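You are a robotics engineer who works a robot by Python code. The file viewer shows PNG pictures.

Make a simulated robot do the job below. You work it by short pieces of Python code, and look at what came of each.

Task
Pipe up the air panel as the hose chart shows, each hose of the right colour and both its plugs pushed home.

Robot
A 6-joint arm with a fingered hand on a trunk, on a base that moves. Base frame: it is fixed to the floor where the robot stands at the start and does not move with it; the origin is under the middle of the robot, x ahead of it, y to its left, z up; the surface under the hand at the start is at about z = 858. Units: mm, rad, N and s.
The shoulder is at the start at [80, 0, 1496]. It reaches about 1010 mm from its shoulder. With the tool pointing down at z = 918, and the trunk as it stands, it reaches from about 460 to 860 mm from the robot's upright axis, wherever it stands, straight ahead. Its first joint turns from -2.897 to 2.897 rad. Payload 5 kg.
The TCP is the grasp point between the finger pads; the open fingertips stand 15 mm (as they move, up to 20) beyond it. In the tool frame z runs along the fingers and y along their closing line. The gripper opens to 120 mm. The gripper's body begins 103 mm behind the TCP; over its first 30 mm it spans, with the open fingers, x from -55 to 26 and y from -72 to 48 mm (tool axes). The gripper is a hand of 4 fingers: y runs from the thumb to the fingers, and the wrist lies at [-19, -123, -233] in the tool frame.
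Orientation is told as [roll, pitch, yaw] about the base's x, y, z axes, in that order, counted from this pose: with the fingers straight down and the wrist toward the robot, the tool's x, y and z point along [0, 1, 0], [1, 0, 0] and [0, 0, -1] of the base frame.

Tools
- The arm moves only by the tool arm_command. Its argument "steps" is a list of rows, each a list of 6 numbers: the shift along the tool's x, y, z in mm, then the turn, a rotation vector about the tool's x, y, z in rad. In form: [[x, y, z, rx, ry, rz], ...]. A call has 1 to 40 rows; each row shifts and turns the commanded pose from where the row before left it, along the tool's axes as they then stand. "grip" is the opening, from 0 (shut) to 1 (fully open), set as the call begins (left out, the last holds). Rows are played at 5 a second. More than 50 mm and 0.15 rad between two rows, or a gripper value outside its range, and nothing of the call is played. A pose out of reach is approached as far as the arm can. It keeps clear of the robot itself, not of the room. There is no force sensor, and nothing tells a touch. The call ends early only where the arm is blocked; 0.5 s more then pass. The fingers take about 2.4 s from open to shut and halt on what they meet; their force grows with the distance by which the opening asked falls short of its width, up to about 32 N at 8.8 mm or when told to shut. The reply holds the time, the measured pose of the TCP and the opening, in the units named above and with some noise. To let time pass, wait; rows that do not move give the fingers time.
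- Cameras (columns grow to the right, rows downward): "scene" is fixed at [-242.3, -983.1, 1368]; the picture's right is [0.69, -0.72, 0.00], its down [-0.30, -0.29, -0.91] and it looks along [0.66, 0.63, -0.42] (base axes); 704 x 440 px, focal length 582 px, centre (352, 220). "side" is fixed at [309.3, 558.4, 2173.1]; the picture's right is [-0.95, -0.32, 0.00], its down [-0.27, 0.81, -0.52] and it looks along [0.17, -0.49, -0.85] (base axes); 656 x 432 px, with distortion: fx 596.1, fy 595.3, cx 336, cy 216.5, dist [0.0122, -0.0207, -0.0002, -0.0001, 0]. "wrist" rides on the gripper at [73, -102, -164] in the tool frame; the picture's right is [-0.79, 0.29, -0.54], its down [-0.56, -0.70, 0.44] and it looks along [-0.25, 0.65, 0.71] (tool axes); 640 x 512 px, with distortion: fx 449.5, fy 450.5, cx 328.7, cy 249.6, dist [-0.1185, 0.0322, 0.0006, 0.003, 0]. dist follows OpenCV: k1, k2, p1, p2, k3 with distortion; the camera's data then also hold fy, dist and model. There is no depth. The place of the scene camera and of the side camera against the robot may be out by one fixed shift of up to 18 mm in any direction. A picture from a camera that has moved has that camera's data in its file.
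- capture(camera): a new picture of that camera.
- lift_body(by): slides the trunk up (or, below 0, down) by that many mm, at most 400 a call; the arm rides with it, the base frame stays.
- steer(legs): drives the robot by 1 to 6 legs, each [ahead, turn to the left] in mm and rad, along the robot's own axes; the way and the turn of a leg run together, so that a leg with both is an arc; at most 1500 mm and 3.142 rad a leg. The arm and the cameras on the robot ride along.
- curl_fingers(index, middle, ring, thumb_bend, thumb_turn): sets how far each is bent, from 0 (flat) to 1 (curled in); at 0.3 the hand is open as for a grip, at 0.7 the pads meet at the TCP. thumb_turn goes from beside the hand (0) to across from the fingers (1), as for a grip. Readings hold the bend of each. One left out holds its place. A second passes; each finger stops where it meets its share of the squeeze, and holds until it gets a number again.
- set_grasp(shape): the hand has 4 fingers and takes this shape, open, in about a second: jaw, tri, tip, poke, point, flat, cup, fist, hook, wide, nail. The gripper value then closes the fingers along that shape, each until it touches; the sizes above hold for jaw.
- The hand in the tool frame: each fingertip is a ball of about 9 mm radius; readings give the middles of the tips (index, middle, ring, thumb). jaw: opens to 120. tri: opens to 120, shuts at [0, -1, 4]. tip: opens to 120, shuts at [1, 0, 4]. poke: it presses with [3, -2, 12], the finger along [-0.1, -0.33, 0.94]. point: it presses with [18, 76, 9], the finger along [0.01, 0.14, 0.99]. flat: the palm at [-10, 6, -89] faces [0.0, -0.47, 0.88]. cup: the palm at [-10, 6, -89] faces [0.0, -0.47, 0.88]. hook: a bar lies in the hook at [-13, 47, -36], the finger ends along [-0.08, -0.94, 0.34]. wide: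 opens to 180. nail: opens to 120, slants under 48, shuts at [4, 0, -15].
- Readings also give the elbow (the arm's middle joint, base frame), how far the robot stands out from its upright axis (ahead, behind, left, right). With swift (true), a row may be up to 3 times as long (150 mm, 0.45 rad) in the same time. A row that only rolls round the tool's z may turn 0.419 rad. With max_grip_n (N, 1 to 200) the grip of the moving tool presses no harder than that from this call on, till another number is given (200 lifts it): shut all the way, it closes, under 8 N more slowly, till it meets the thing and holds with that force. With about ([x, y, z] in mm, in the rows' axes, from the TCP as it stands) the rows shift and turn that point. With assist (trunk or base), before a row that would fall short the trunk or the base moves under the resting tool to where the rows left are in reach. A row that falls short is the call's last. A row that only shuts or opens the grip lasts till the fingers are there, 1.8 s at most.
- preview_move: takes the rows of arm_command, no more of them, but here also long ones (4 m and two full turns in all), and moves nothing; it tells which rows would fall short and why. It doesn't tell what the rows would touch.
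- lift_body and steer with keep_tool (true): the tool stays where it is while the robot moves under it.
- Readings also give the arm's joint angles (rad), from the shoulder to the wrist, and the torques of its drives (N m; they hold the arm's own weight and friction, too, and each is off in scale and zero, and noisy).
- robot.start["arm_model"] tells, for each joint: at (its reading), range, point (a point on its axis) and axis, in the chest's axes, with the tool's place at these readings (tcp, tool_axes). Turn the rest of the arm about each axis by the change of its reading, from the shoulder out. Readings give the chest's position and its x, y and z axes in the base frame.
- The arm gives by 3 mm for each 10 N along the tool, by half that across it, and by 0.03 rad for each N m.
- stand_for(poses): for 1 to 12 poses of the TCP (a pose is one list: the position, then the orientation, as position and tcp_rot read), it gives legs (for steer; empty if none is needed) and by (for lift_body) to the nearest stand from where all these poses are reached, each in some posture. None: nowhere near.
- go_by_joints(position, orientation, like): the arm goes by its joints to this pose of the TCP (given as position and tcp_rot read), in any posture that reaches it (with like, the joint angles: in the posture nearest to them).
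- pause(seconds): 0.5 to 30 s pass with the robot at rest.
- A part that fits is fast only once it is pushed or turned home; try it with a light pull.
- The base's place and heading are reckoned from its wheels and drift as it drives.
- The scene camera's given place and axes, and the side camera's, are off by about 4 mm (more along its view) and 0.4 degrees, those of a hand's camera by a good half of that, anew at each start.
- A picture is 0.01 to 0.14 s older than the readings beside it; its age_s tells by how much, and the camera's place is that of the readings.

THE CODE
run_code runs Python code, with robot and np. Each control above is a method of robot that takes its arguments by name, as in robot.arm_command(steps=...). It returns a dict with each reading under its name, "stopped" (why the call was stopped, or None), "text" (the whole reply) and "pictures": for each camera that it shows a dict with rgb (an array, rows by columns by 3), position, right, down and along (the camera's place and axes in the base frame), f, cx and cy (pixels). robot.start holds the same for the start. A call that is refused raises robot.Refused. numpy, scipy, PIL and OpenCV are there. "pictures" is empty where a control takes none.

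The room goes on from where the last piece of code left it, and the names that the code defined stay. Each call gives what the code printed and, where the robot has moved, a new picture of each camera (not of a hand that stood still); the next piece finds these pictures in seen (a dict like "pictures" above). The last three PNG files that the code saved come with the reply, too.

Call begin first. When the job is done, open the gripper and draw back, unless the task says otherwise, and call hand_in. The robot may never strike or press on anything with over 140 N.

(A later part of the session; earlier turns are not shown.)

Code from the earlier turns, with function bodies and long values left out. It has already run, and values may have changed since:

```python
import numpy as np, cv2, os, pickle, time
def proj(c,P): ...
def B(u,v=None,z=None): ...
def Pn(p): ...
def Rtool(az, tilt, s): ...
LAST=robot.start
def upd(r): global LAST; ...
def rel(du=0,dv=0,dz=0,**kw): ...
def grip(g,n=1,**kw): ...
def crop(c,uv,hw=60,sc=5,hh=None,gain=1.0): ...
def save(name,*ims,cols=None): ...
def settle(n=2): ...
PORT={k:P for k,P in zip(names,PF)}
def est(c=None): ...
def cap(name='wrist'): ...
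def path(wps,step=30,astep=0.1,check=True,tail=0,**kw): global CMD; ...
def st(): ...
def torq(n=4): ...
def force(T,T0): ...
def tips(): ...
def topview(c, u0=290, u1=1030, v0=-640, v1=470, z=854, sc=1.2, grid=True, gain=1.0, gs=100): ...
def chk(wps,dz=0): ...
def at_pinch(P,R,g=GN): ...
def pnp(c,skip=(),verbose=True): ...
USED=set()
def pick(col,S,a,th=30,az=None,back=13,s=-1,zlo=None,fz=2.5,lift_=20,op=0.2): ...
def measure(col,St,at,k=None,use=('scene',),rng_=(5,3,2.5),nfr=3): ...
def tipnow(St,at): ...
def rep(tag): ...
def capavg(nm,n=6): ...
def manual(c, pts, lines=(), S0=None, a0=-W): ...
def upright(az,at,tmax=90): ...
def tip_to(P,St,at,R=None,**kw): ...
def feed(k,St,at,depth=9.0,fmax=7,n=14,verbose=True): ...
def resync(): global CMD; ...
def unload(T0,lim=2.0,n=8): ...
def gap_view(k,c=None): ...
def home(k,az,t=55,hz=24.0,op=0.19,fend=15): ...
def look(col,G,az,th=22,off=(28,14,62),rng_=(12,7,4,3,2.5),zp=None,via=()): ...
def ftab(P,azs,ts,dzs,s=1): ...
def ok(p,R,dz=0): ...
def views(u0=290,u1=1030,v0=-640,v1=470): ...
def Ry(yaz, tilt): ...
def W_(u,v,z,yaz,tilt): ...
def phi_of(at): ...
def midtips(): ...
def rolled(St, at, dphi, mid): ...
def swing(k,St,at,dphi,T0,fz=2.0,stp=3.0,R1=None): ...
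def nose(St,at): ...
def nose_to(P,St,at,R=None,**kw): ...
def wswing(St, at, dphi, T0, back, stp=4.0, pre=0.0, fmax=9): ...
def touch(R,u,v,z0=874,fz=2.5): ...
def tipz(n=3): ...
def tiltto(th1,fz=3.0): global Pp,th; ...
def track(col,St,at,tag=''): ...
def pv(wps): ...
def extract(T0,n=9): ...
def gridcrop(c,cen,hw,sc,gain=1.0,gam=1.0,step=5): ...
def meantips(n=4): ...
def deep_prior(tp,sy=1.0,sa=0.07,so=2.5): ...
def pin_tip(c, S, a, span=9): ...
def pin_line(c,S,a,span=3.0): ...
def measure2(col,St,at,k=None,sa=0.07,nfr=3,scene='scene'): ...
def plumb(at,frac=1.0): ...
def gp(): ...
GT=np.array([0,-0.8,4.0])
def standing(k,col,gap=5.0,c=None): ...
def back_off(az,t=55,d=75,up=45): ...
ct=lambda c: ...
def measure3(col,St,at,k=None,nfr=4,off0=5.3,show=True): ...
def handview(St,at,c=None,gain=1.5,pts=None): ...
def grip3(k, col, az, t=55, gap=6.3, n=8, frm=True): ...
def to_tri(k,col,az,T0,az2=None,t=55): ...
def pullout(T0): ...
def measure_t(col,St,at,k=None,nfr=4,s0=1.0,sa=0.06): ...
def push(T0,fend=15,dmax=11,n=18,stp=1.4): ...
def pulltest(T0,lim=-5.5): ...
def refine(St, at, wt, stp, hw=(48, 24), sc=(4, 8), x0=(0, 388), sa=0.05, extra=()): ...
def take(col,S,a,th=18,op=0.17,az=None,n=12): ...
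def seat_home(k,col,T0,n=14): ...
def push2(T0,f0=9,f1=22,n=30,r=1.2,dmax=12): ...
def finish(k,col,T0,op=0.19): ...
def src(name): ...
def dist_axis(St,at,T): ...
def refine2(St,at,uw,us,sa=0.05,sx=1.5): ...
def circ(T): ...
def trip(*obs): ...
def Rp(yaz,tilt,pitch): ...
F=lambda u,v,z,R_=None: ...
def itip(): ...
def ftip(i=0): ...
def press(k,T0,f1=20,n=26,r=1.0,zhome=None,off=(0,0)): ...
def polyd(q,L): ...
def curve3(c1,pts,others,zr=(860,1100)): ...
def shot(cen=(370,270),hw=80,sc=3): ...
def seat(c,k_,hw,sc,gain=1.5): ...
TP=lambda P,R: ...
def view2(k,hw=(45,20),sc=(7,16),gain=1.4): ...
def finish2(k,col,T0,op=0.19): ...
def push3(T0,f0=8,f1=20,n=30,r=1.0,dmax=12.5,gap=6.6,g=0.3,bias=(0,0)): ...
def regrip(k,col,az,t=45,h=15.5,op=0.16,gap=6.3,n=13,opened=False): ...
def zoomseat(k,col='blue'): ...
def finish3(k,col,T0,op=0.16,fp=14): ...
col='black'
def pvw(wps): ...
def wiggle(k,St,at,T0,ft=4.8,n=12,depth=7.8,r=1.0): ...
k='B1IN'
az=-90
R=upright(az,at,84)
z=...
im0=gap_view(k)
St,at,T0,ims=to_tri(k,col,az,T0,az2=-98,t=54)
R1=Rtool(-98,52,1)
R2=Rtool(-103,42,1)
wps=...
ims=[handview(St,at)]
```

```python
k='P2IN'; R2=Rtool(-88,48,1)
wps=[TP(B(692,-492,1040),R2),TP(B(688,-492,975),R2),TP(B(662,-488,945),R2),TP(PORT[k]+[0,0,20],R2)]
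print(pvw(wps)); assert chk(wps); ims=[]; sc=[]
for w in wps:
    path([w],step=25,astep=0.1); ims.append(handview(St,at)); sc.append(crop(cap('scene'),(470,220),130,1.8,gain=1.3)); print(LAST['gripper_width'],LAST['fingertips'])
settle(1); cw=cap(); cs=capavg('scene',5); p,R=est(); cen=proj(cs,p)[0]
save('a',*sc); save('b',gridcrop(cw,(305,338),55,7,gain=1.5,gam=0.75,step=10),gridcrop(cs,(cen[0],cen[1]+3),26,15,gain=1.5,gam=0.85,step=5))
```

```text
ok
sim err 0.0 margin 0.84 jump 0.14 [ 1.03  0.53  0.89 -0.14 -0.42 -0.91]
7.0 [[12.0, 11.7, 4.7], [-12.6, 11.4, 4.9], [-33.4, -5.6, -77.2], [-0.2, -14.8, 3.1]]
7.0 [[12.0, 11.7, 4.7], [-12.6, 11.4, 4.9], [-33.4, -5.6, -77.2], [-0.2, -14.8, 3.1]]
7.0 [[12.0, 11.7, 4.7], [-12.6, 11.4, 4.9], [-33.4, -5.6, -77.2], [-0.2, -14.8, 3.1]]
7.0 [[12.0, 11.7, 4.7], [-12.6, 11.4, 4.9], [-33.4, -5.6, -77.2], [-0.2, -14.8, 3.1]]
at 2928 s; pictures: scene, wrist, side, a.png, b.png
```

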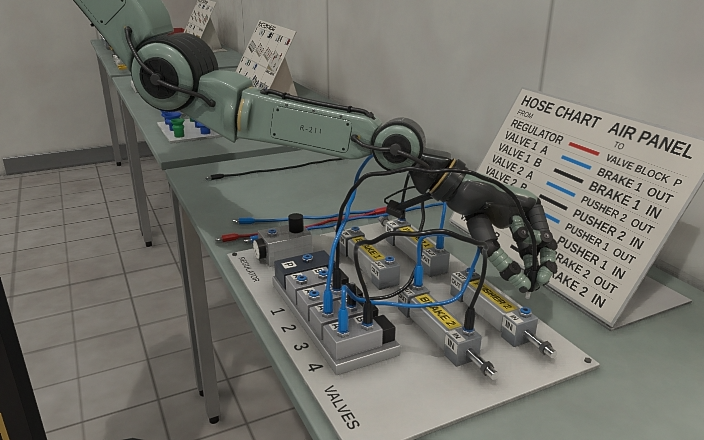

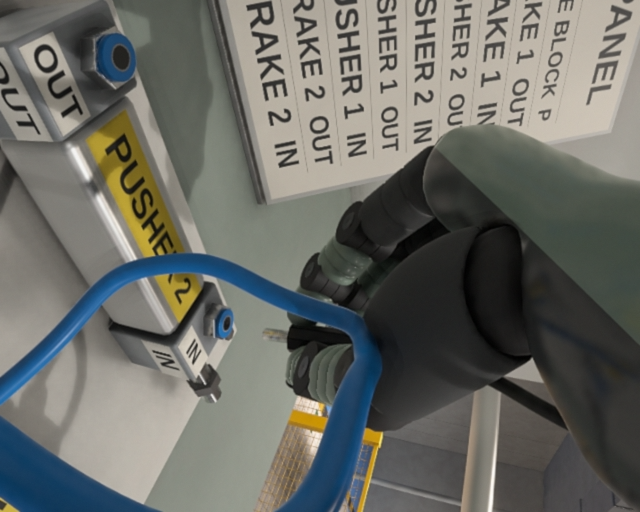

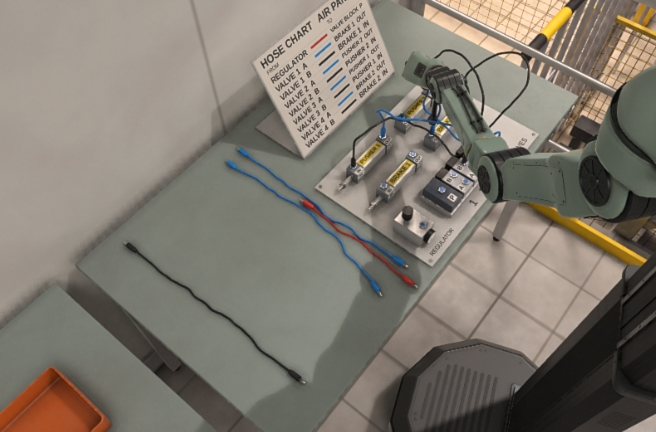

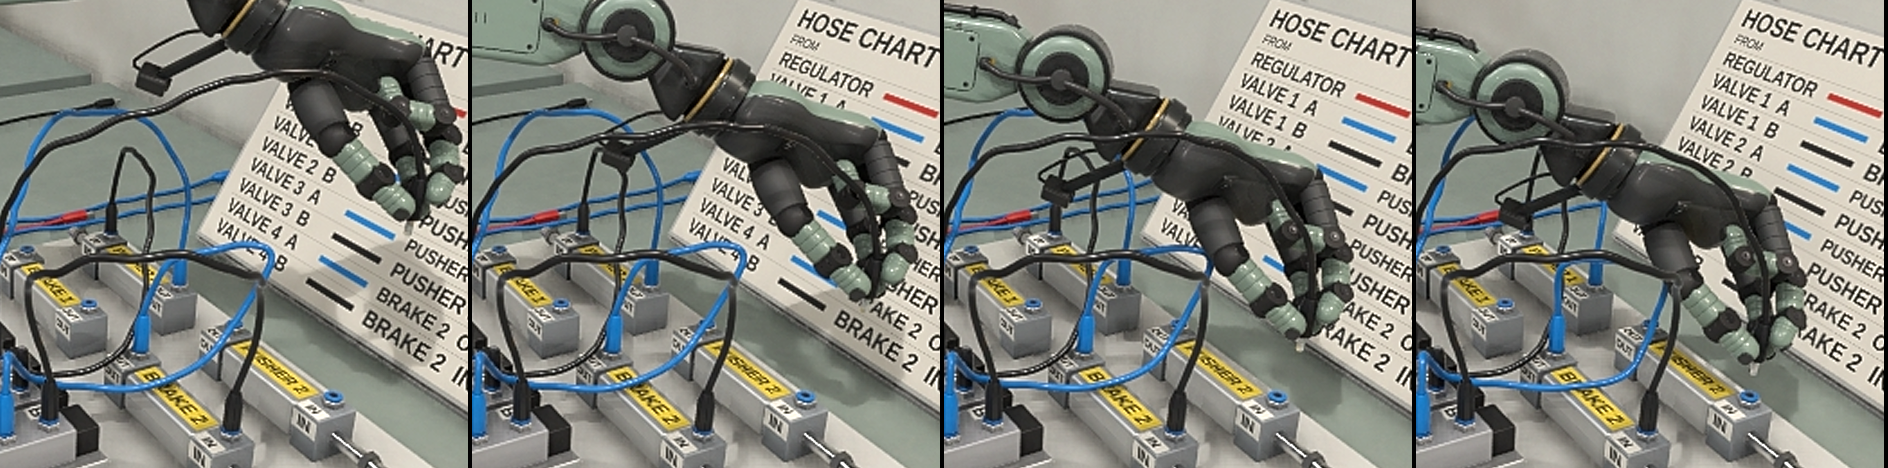

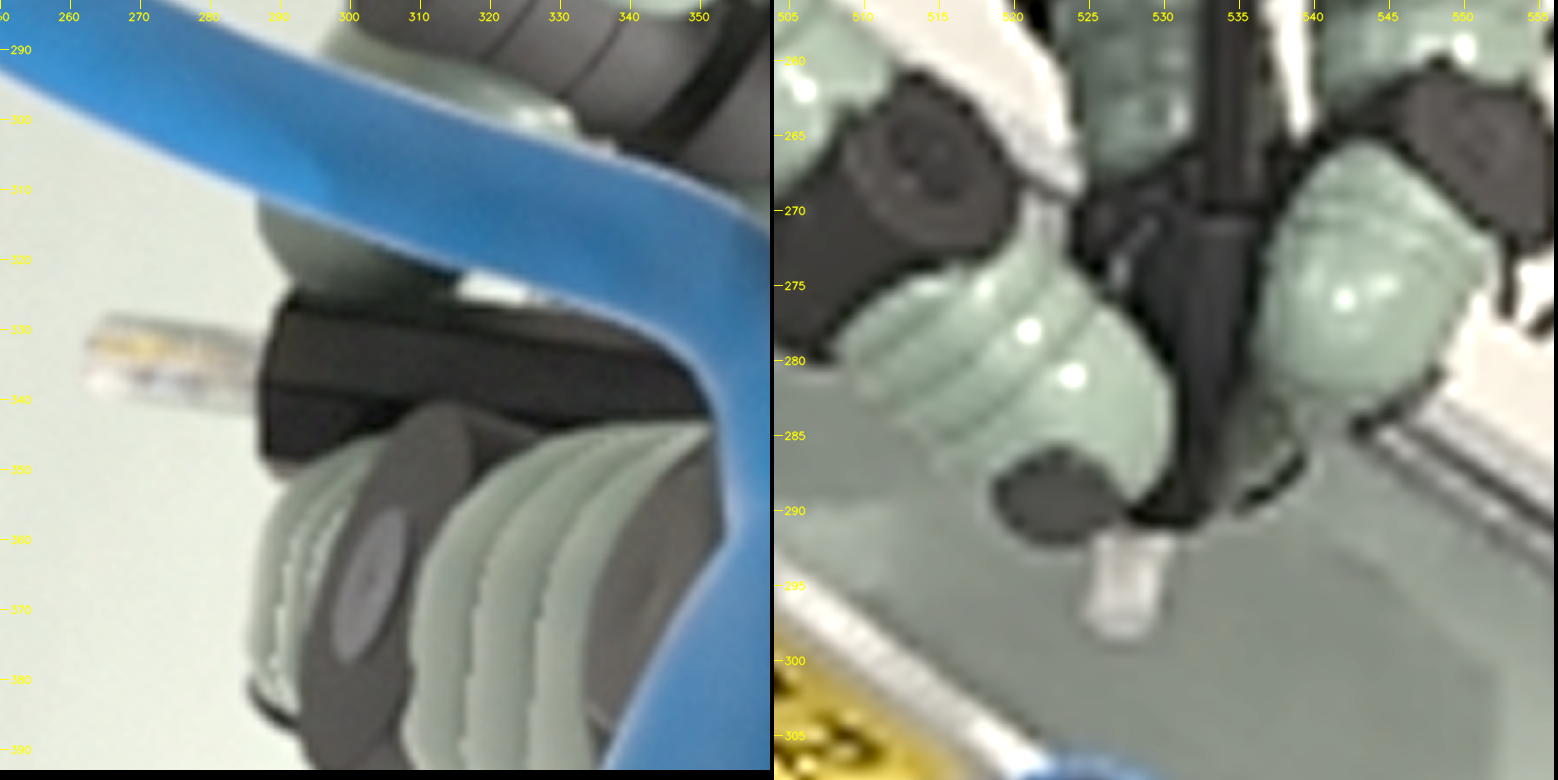

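```python
cwp=pnp(cw,verbose=True)
St,at,S,a=manual(cwp,[(cwp,15.2,(262.2,333.2)),(cs,15.2,(526.9,298.4)),(cs,-32,(534,270.6)),(cwp,0,(291,337))],[(cwp,(320,340.3))],S0=p)
print(Pn(a),Pn(S+a*14-PORT[k]),dist_axis(St,at,np.array(LAST['fingertips'])[[0,1,3]]))
Rpl=plumb(at); print(pvw([TP(PORT[k]+[0,0,6],Rpl),TP(PORT[k]+[0,0,-14],Rpl)]))
T0=torq(3)
tip_to(PORT[k]+[0,0,6],St,at,Rpl,step=5,astep=0.05,tail=2); print(force(torq(2),T0),LAST['fingertips'])
save('a',*view2(k,gain=1.6))
```

```text
pnp ['P2OUT', 'P2IN'] shift [-0.52  0.53 -0.8 ] res 0.06
res [-0.8 -0.2  0.4  0.5  0.2 -1.1  0.5 -0.  -0.3]
manual S [ 9.45  0.29 12.78] phi 41.1 yaw -4.8 grip 8.3 off [-2.74  1.64  3.34] w 7.0
[-0.09  0.01 -1.  ] [-0.51 -1.41 20.27] (array([13.5, 12.6, 16.2]), array([ -4.3, -22.6, -12.3]))
ok
[ 3.75 -3.65 -4.27] [[12.0, 11.7, 4.7], [-12.6, 11.4, 4.9], [-33.4, -5.6, -77.2], [-0.2, -14.8, 3.1]]
tip-port [-0.45 -0.52  6.5 ] axis [-0.  0. -1.]
at 2931 s; pictures: scene, wrist, side, a.png
```

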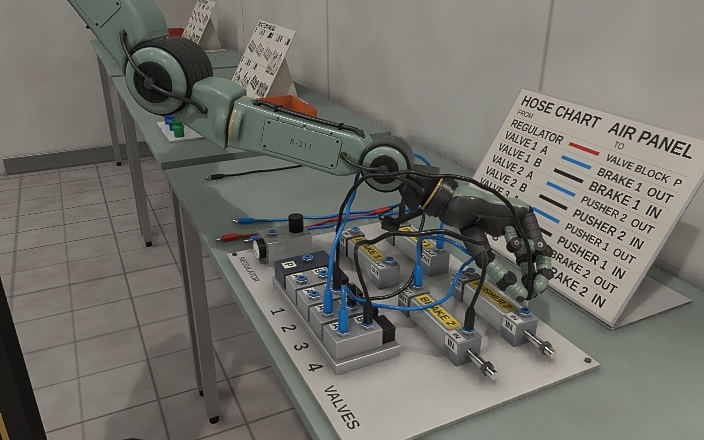

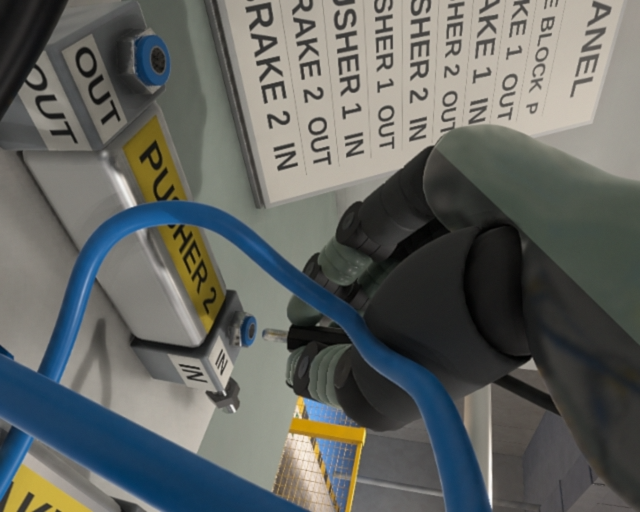

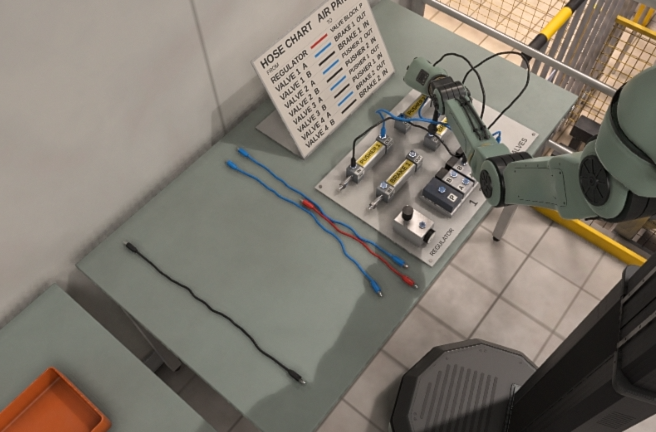

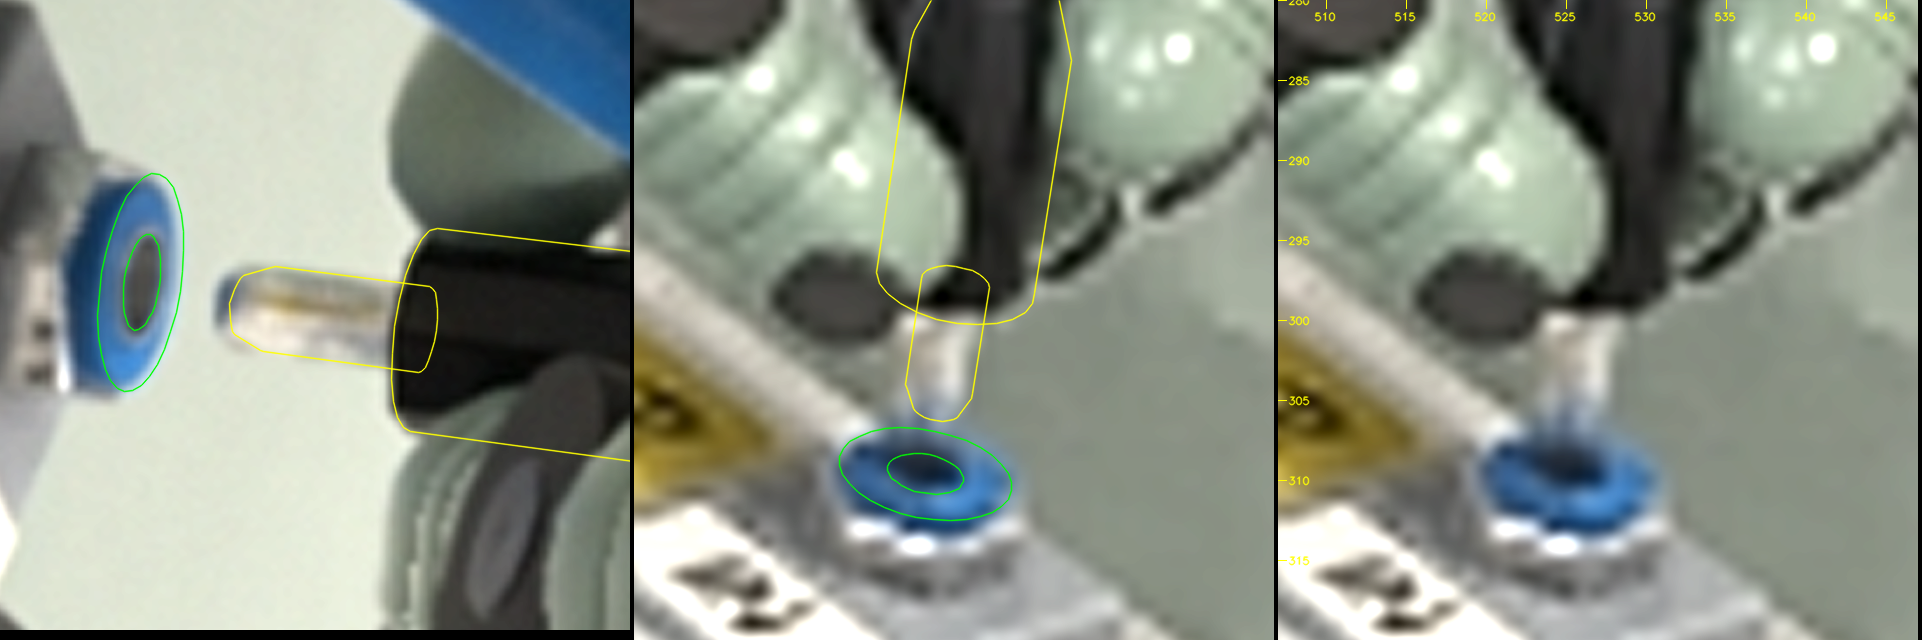

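```python
z,f,T0=feed(k,St,at,depth=7.8,fmax=6); print(LAST['fingertips']); save('a',*view2(k,gain=1.6))
```

```text
feed z:F 4.2:-1.9 2.7:1.0 1.2:-2.7 0.6:0.4 -1.1:-0.2 -3.3:-0.3 -3.6:3.6 -4.8:1.0 -5.8:5.5 -8.8:-1.7 -7.9:7.0 last F [-4.02  2.68  6.97] xy [ 2.73 -0.82]
[[11.3, 10.7, 4.9], [-12.6, 11.4, 4.9], [-33.4, -5.6, -77.2], [-0.7, -14.3, 2.3]]
tip-port [ 2.14 -0.39 -9.12] axis [ 0. -0. -1.]
at 2945 s; pictures: scene, wrist, side, a.png
```

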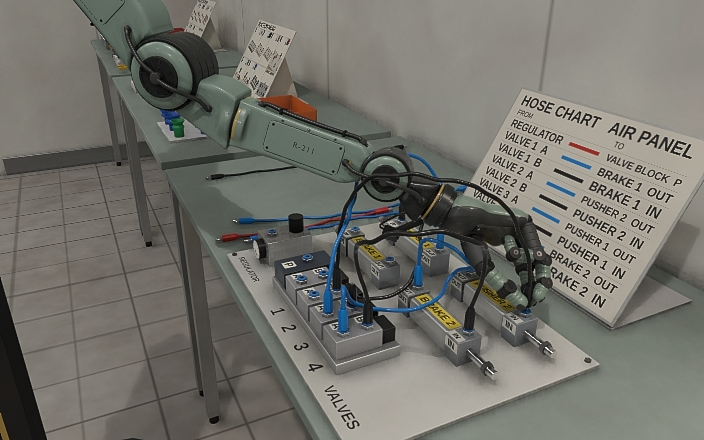

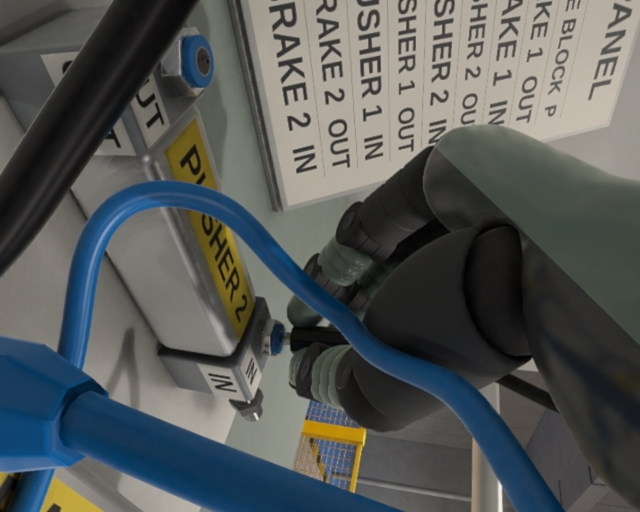

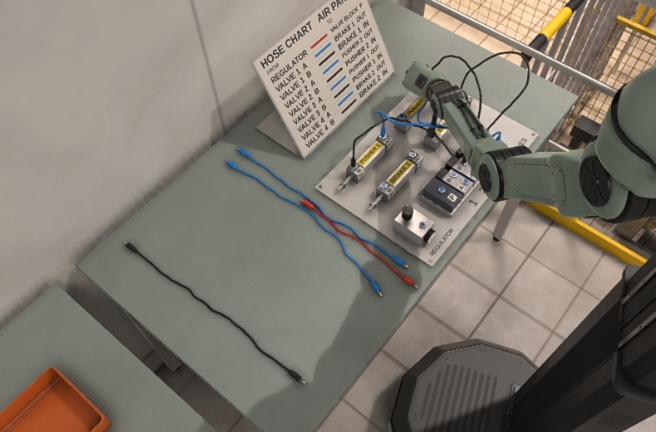

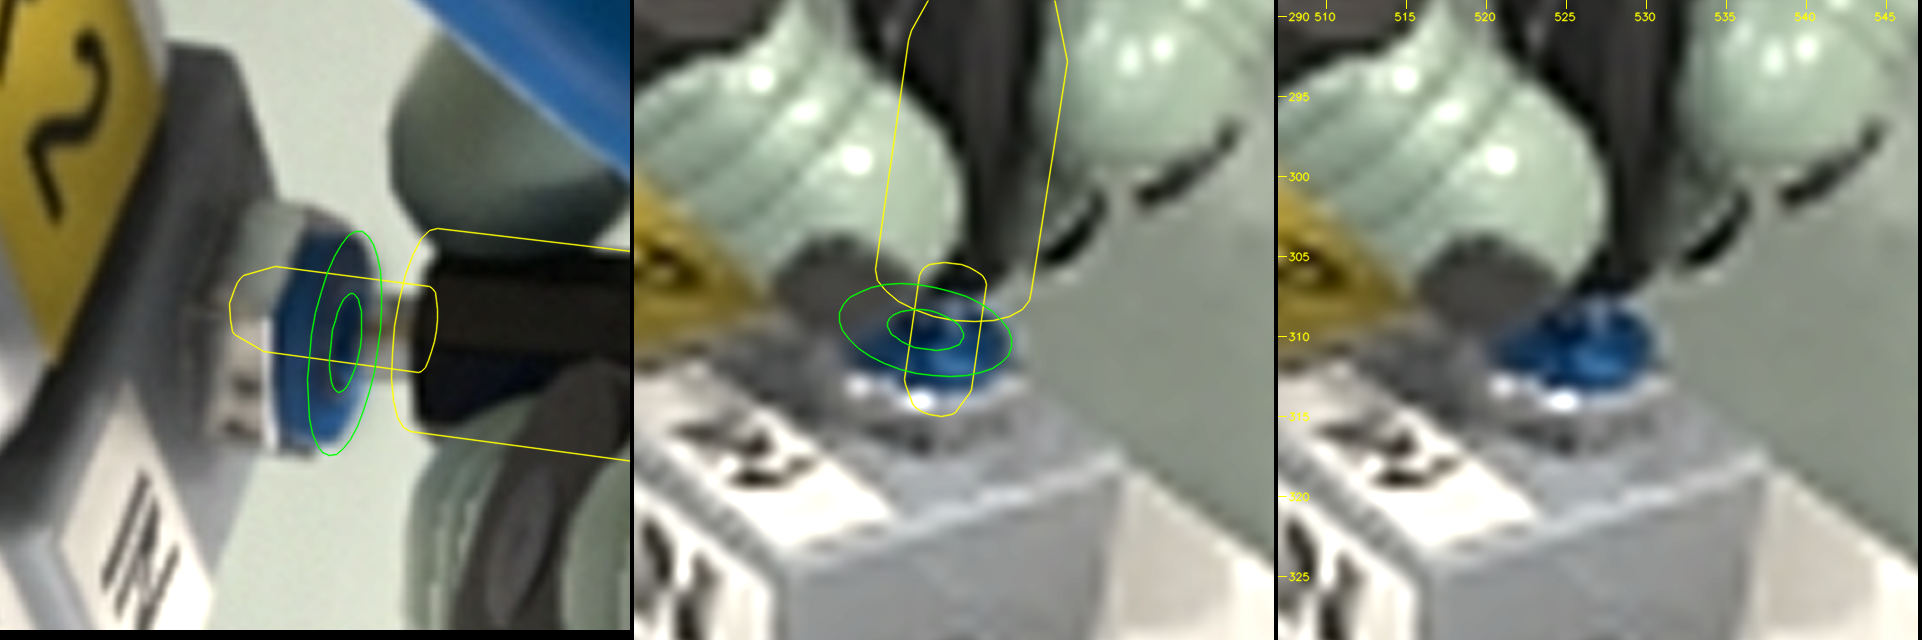

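```python
rel(-1.5,0,2.5,check=False); T0,ims=regrip(k,col,-92,t=36,gap=6.3,n=14); st(); save('a',*ims)
print([force(torq(2),T0) for i in range(3)])
```

```text
sim err 0.0 margin 0.71 jump 0.11 [ 1.05  0.63  0.74  0.01 -0.5  -0.89]
servo [ 1.77  0.2  -0.41]
standing P2IN gap 7.3 lean [0.09 0.05] n 55 rms 0.74
regrip w 5.8 [[12.6, 5.3, 4.2], [-12.9, 8.7, 4.7], [-32.8, -7.5, -76.1], [-0.1, -16.7, 2.4]] [ 0.87  0.65 -2.93]
t 2956.9 P [ 649.27 -482.43  929.53] err [-0.35  1.34 -0.56] [-0.02  0.3   0.15] w 5.8 q [ 1.05  0.64  0.72  0.   -0.49 -0.89] chz 1544.2
[array([ 0.44,  0.87, -2.28]), array([-0.77,  1.99, -0.58]), array([-1.  ,  2.21, -0.47])]
at 2959 s; pictures: scene, wrist, side, a.png
```

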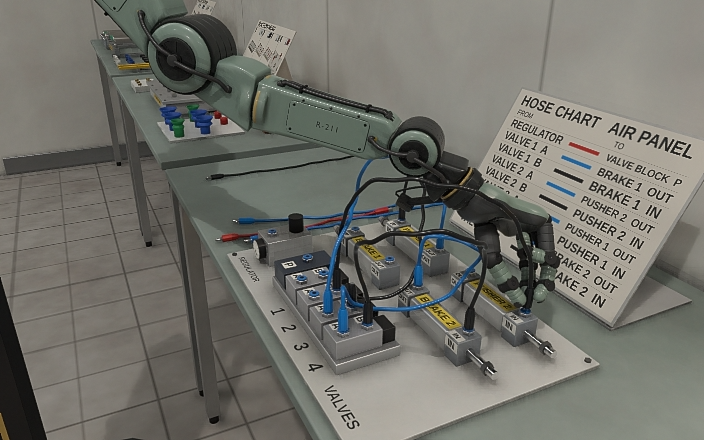

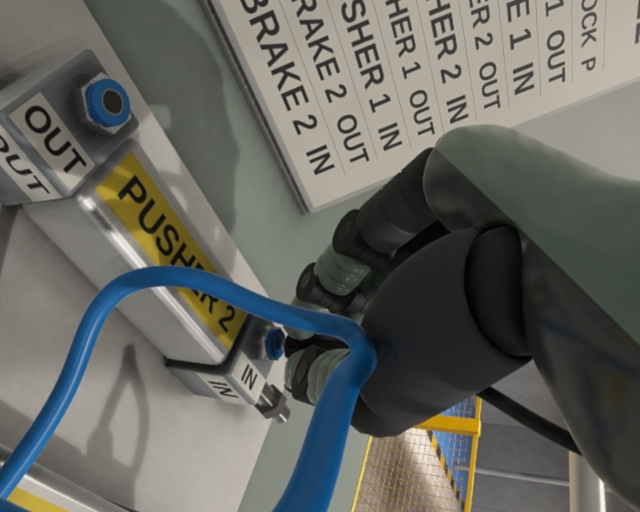

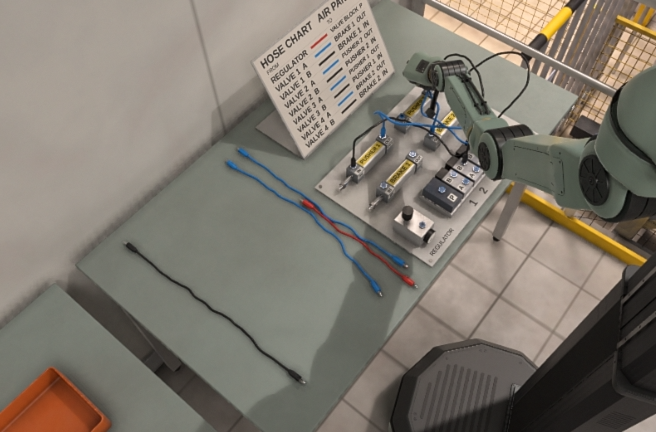

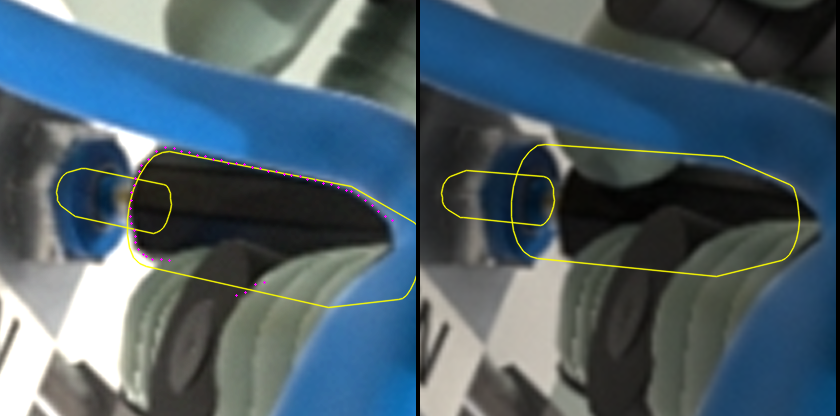

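```python
grip(0.15,max_grip_n=200); settle(1); rel(-3.0,-0.5,0.5,check=False,tail=2)
T0=torq(6); grip(0,max_grip_n=15); settle(2); print(LAST['gripper_width'],LAST['fingertips'],force(torq(3),T0)); im0=gap_view(k)
ck=push3(T0,gap=8,dmax=13,lim=1.5,r=1.2,g=0.15); print(ck,LAST['fingertips']); im=zoomseat(k,col)
unload(T0); save('a',im0,im,seat(capavg('scene',4),k,13,16))
```

```text
3.7 [[11.4, 8.9, 5.2], [-12.0, 10.3, 5.5], [-33.9, -5.2, -77.3], [-0.1, -13.3, 3.7]] [-0.02  1.91  0.26]
push travel:F 0.3:0.6(1,1) 0.7:3.8(-0,1) 2.0:5.5(-1,0) 1.7:6.3(1,1) 3.4:10.6(-2,3) 2.6:7.6(-1,2) 2.6:8.8(-2,2) 3.3:10.3(-1,2) 3.5:8.9(0,0) 4.4:11.6(1,3) 4.8:12.0(0,2) 5.5:12.2(-1,3) 9.5:9.6(-2,2) CLICK 9.5:8.9(1,0) 9.9:13.5(-1,3) 10.5:14.3(-1,4) xy [-0.8  1.5]
True [[11.1, 8.0, 4.1], [-12.1, 9.0, 5.3], [-33.9, -5.2, -77.3], [-0.8, -13.4, 4.0]]
at 2989 s; pictures: scene, wrist, side, a.png
```

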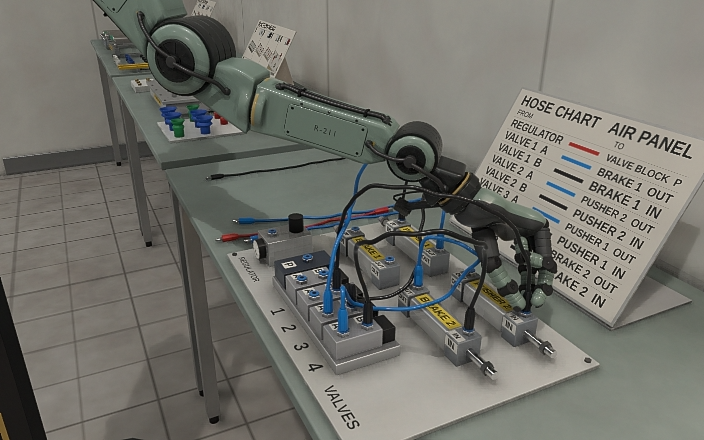

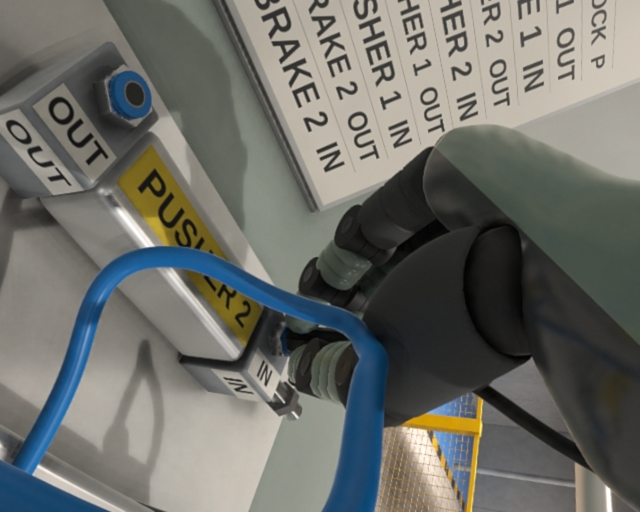

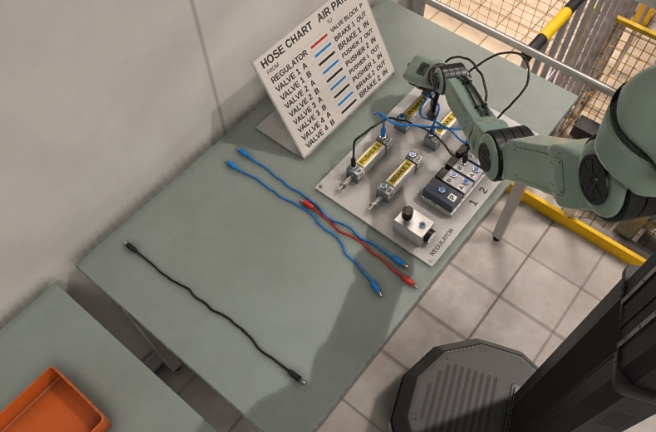

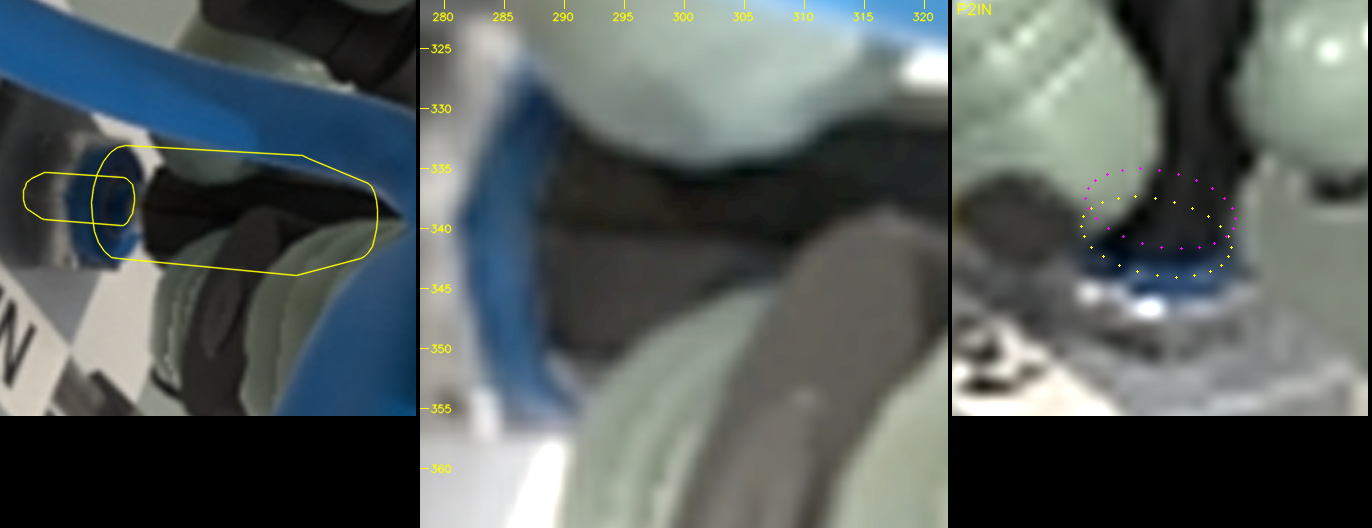

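```python
ims=finish3(k,col,T0); USED.add('P2IN'); sc=[]
for d in [(2,18,24),(25,8,45),(20,10,70),(0,30,60)]:
    rel(*d,step=15,tail=1); sc.append(crop(cap('scene'),(460,200),140,1.7,gain=1.3))
save('a',*ims,seat(capavg('scene',4),k,13,16)); save('b',*sc)
```

```text
pull F -6.2 rise 0.6
pressed again [-2.15  1.71 16.11]
at 3012 s; pictures: scene, wrist, side, a.png, b.png
```

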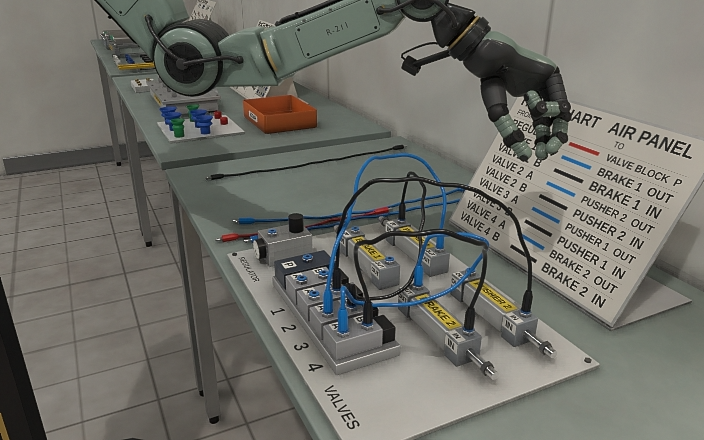

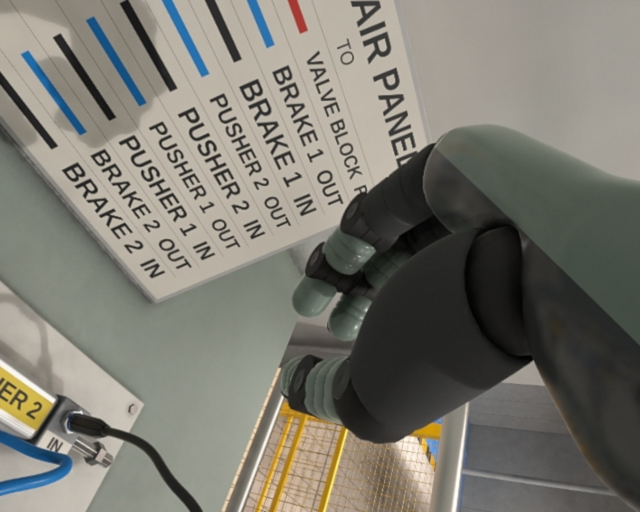

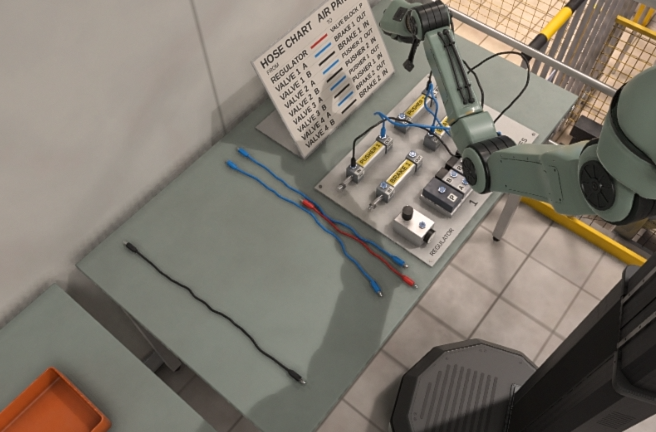

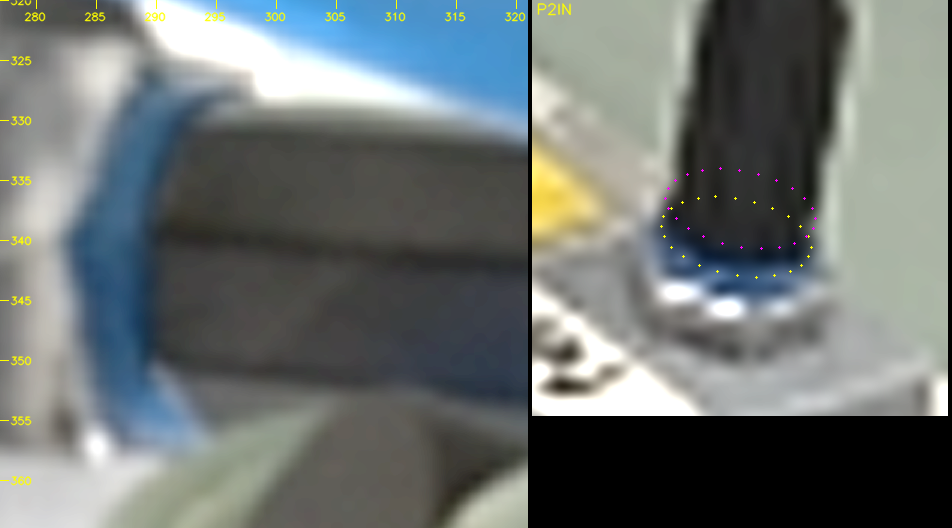

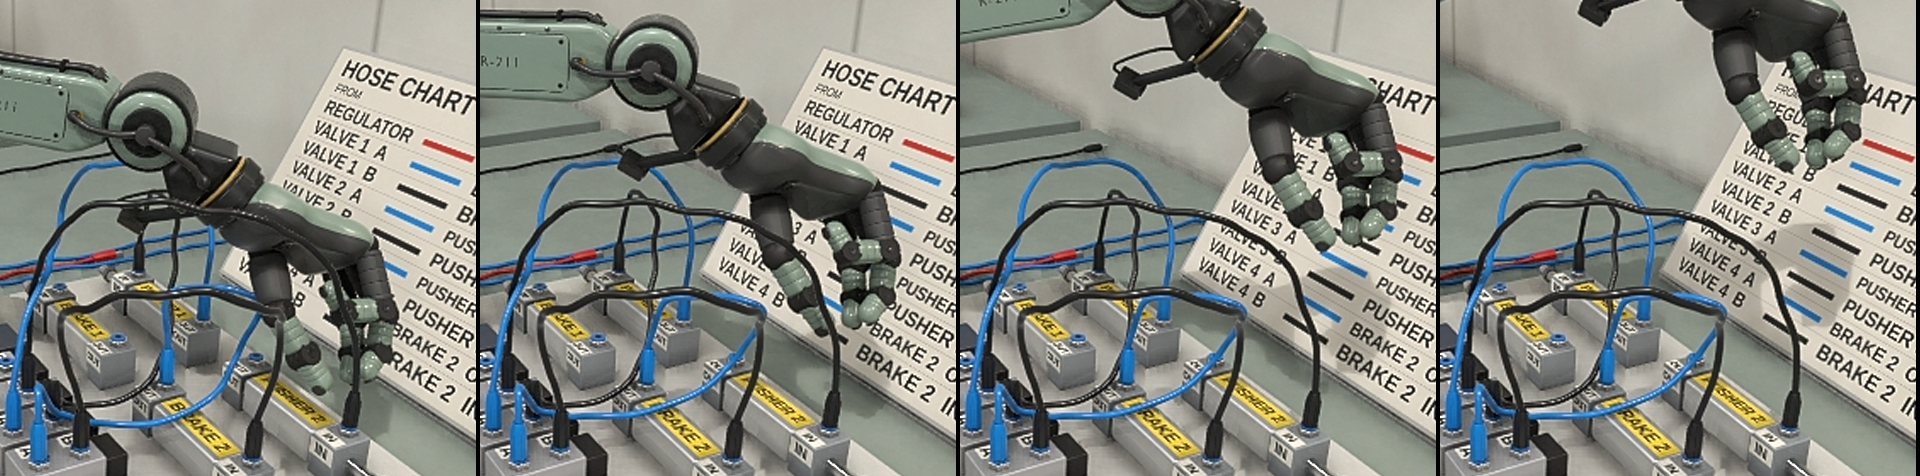

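```python
rel(-10,40,50,step=25)
upd(robot.set_grasp(shape='nail')); grip(0.18,max_grip_n=200)
wps=[W_(600,-120,1190,0,25),W_(520,90,1080,30,5)]; print(pvw(wps)); assert chk(wps); path(wps,step=40)
cd=capavg('side',3); save('b',topview(cd,u0=310,u1=1000,v0=-120,v1=250,sc=1.4,gain=1.3,gs=50))
col='blue'
S,a,im,c=look(col,B(411,88,856.5),158,th=15,via=[at_pinch(B(480,130,1000),Rtool(145,8,-1))])
save('a',im)
```

```text
ok
sim err 0.0 margin 0.32 jump 0.09 [ 0.35  0.    2.17  0.24 -1.56 -0.48]
sim err 0.0 margin 0.14 jump 0.11 [ 0.57 -0.01  1.47  0.68 -1.6  -1.35]
plug [393.64  95.9  856.61] 155.5 73 73 0.31
at 3022 s; pictures: scene, wrist, side, b.png, a.png
```

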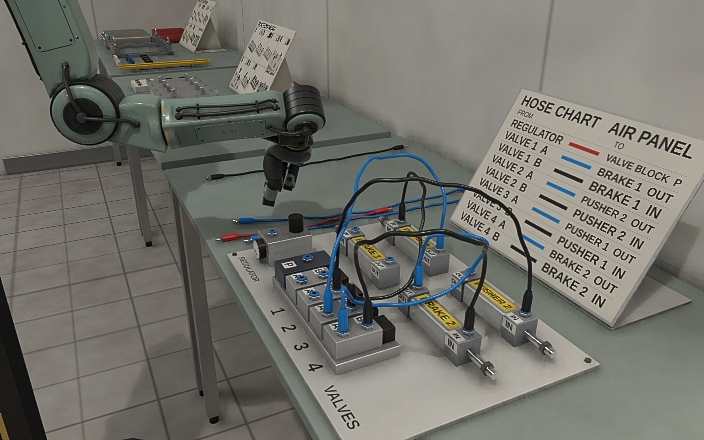

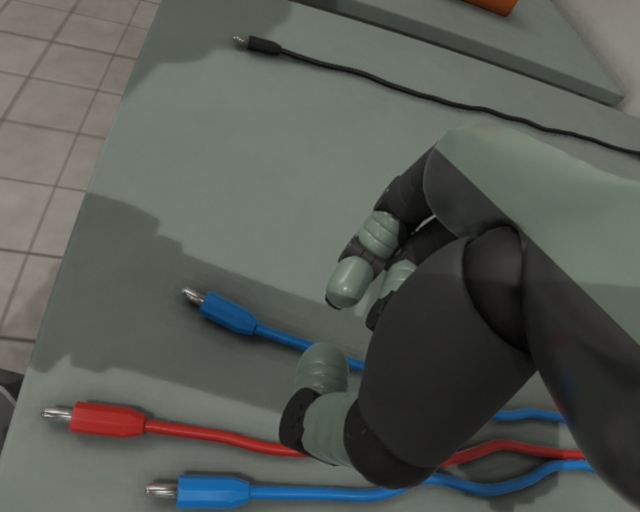

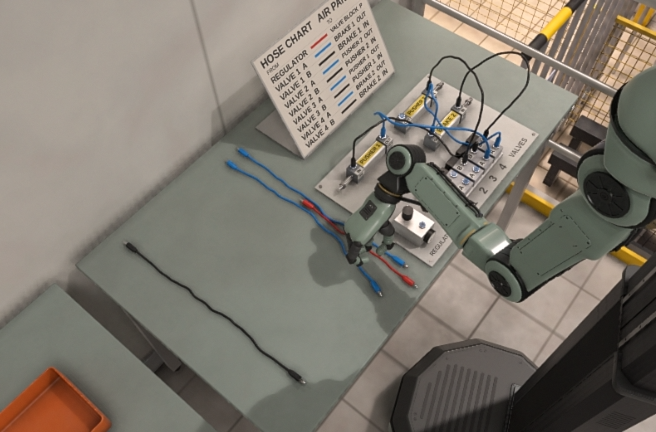

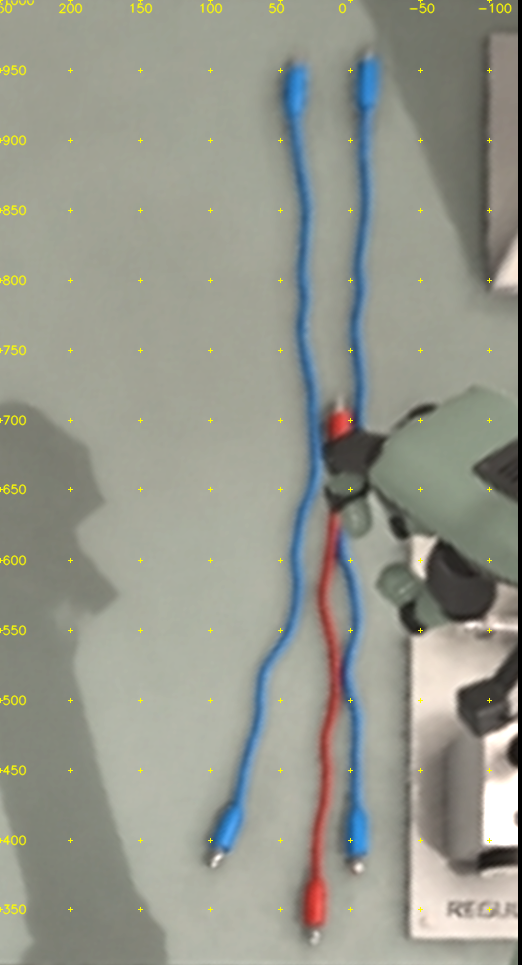

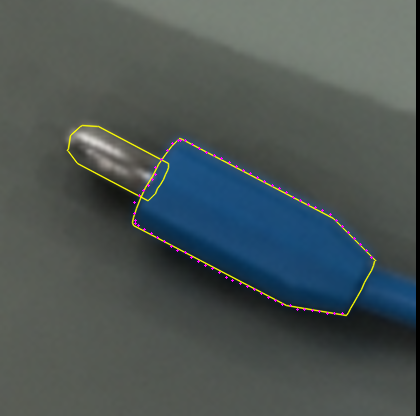

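```python
def take2(col,S,a,th=12,az=None):
    ims=pick(col,S,a,th=th,back=15.0,op=0.17,fz=3.5,az=az); grip(0,max_grip_n=12)
    St,at=rolled(np.array([18.5,-2.7,-9.0]),np.array([1,-0.035,0.]),th-2,midtips()); St,at,im2=track(col,St,at); return St,at,ims+[im2]
St,at,ims=take2(col,S,a,th=12); save('a',*ims)
wps=[W_(390,180,900,68,-10),W_(335,295,900,70,-10)]; print(pvw(wps),chk(wps))
```

```text
down: pinch-plug [-0.07 -0.07  3.36] F [-0.3   1.    5.27]
w 8.0 F [0.04 1.19 2.92]
 t3039.2 n53 rms0.50 S [18.4  -2.51 -7.59] phi 15.5 yaw -2.2 grip 15.7 off [-1.15 -0.44  4.07] w 7.4
sim err 0.0 margin 0.45 jump 0.08 [-0.1  -0.18  1.78  0.58 -1.25 -0.8 ]
ok True
at 3039 s; pictures: scene, wrist, side, a.png
```

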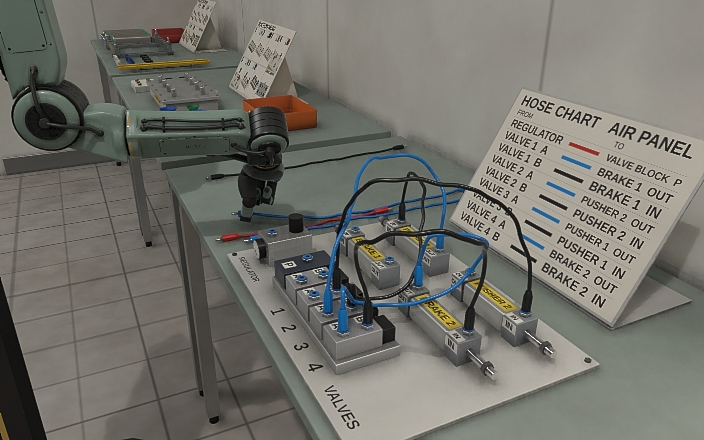

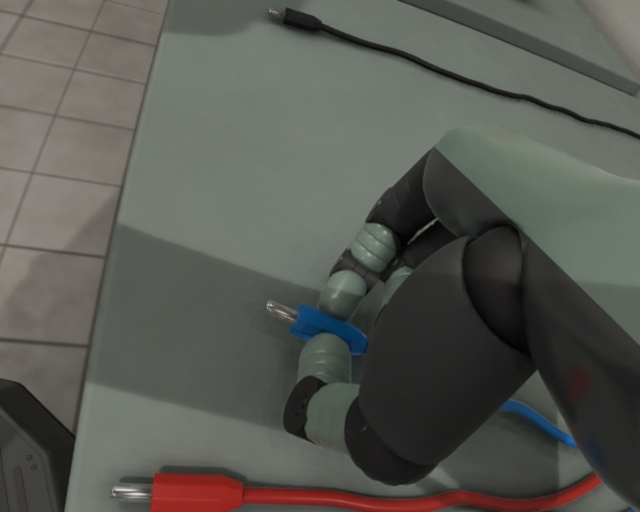

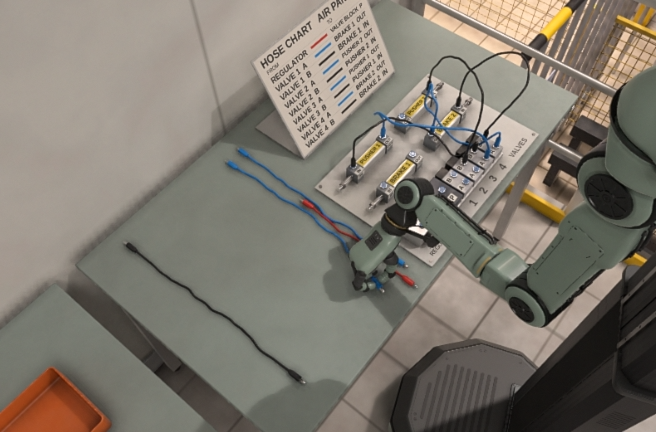

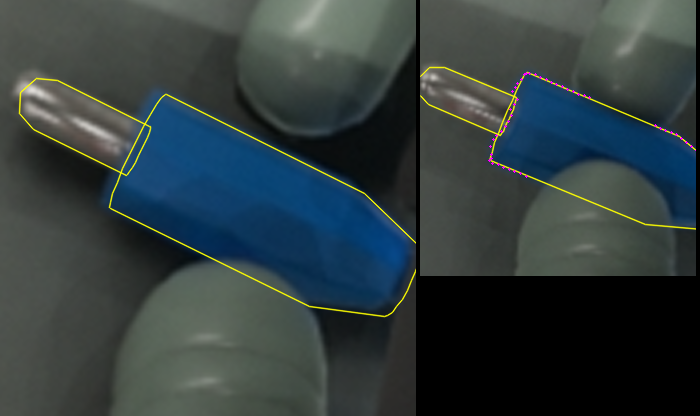

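```python
wps=[W_(390,180,900,68,-10),W_(335,295,900,70,-10),W_(385,250,950,45,-5),W_(420,160,985,20,15),W_(455,60,1000,8,45),W_(500,-40,1000,3,70)]
print(pvw(wps)); assert chk(wps); ims=[]; sc=[]
for w in wps:
    path([w],step=25,astep=0.1); St,at,im=track(col,St,at); ims.append(im); sc.append(crop(cap('side'),(300,230),120,1.3))
    if LAST['gripper_width']<3.0 or abs(np.degrees(np.arctan2(at[2],at[0]))-8)>22: print('grip bad'); break
save('a',*ims); save('b',*sc)
```

```text
row 10, 11, 12, 13, 14, 15, 16, 17 (row 10: the arm would meet the robot's body; short by 25.0 mm and 0.122 rad; another posture of the arm reaches th
sim err 0.0 margin 0.42 jump 0.11 [-0.04 -0.14  1.71 -1.28 -1.25  0.13]
 t3040.5 n52 rms0.52 S [18.35 -2.86 -8.79] phi 11.9 yaw -2.1 grip 15.4 off [-0.84 -0.18  3.97] w 6.0
 t3042.2 n49 rms0.39 S [18.67 -3.09 -9.36] phi 9.4 yaw -2.3 grip 15.4 off [-0.68 -0.36  4.05] w 5.9
 t3043.7 n51 rms0.42 S [18.46 -2.36 -7.39] phi 12.3 yaw -2.0 grip 15.6 off [-1.15 -0.37  5.2 ] w 6.0
Traceback (most recent call last):
  File "code293", line 4, in <module>
    path([w],step=25,astep=0.1); St,at,im=track(col,St,at); ims.append(im); sc.append(crop(cap('side'),(300,230),120,1.3))
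    ~~~~^^^^^^^^^^^^^^^^^^^^^^^
RuntimeError: preview: row 3, 4, 5, 6 (row 3: the arm would meet the robot's body; short by 11.0 mm and 0.052 rad; the last pose is in reach with the trunk moved by -50.0 mm; with assist the robot looks for a place from which the rows are in reach)
at 3044 s; pictures: scene, wrist, side
```

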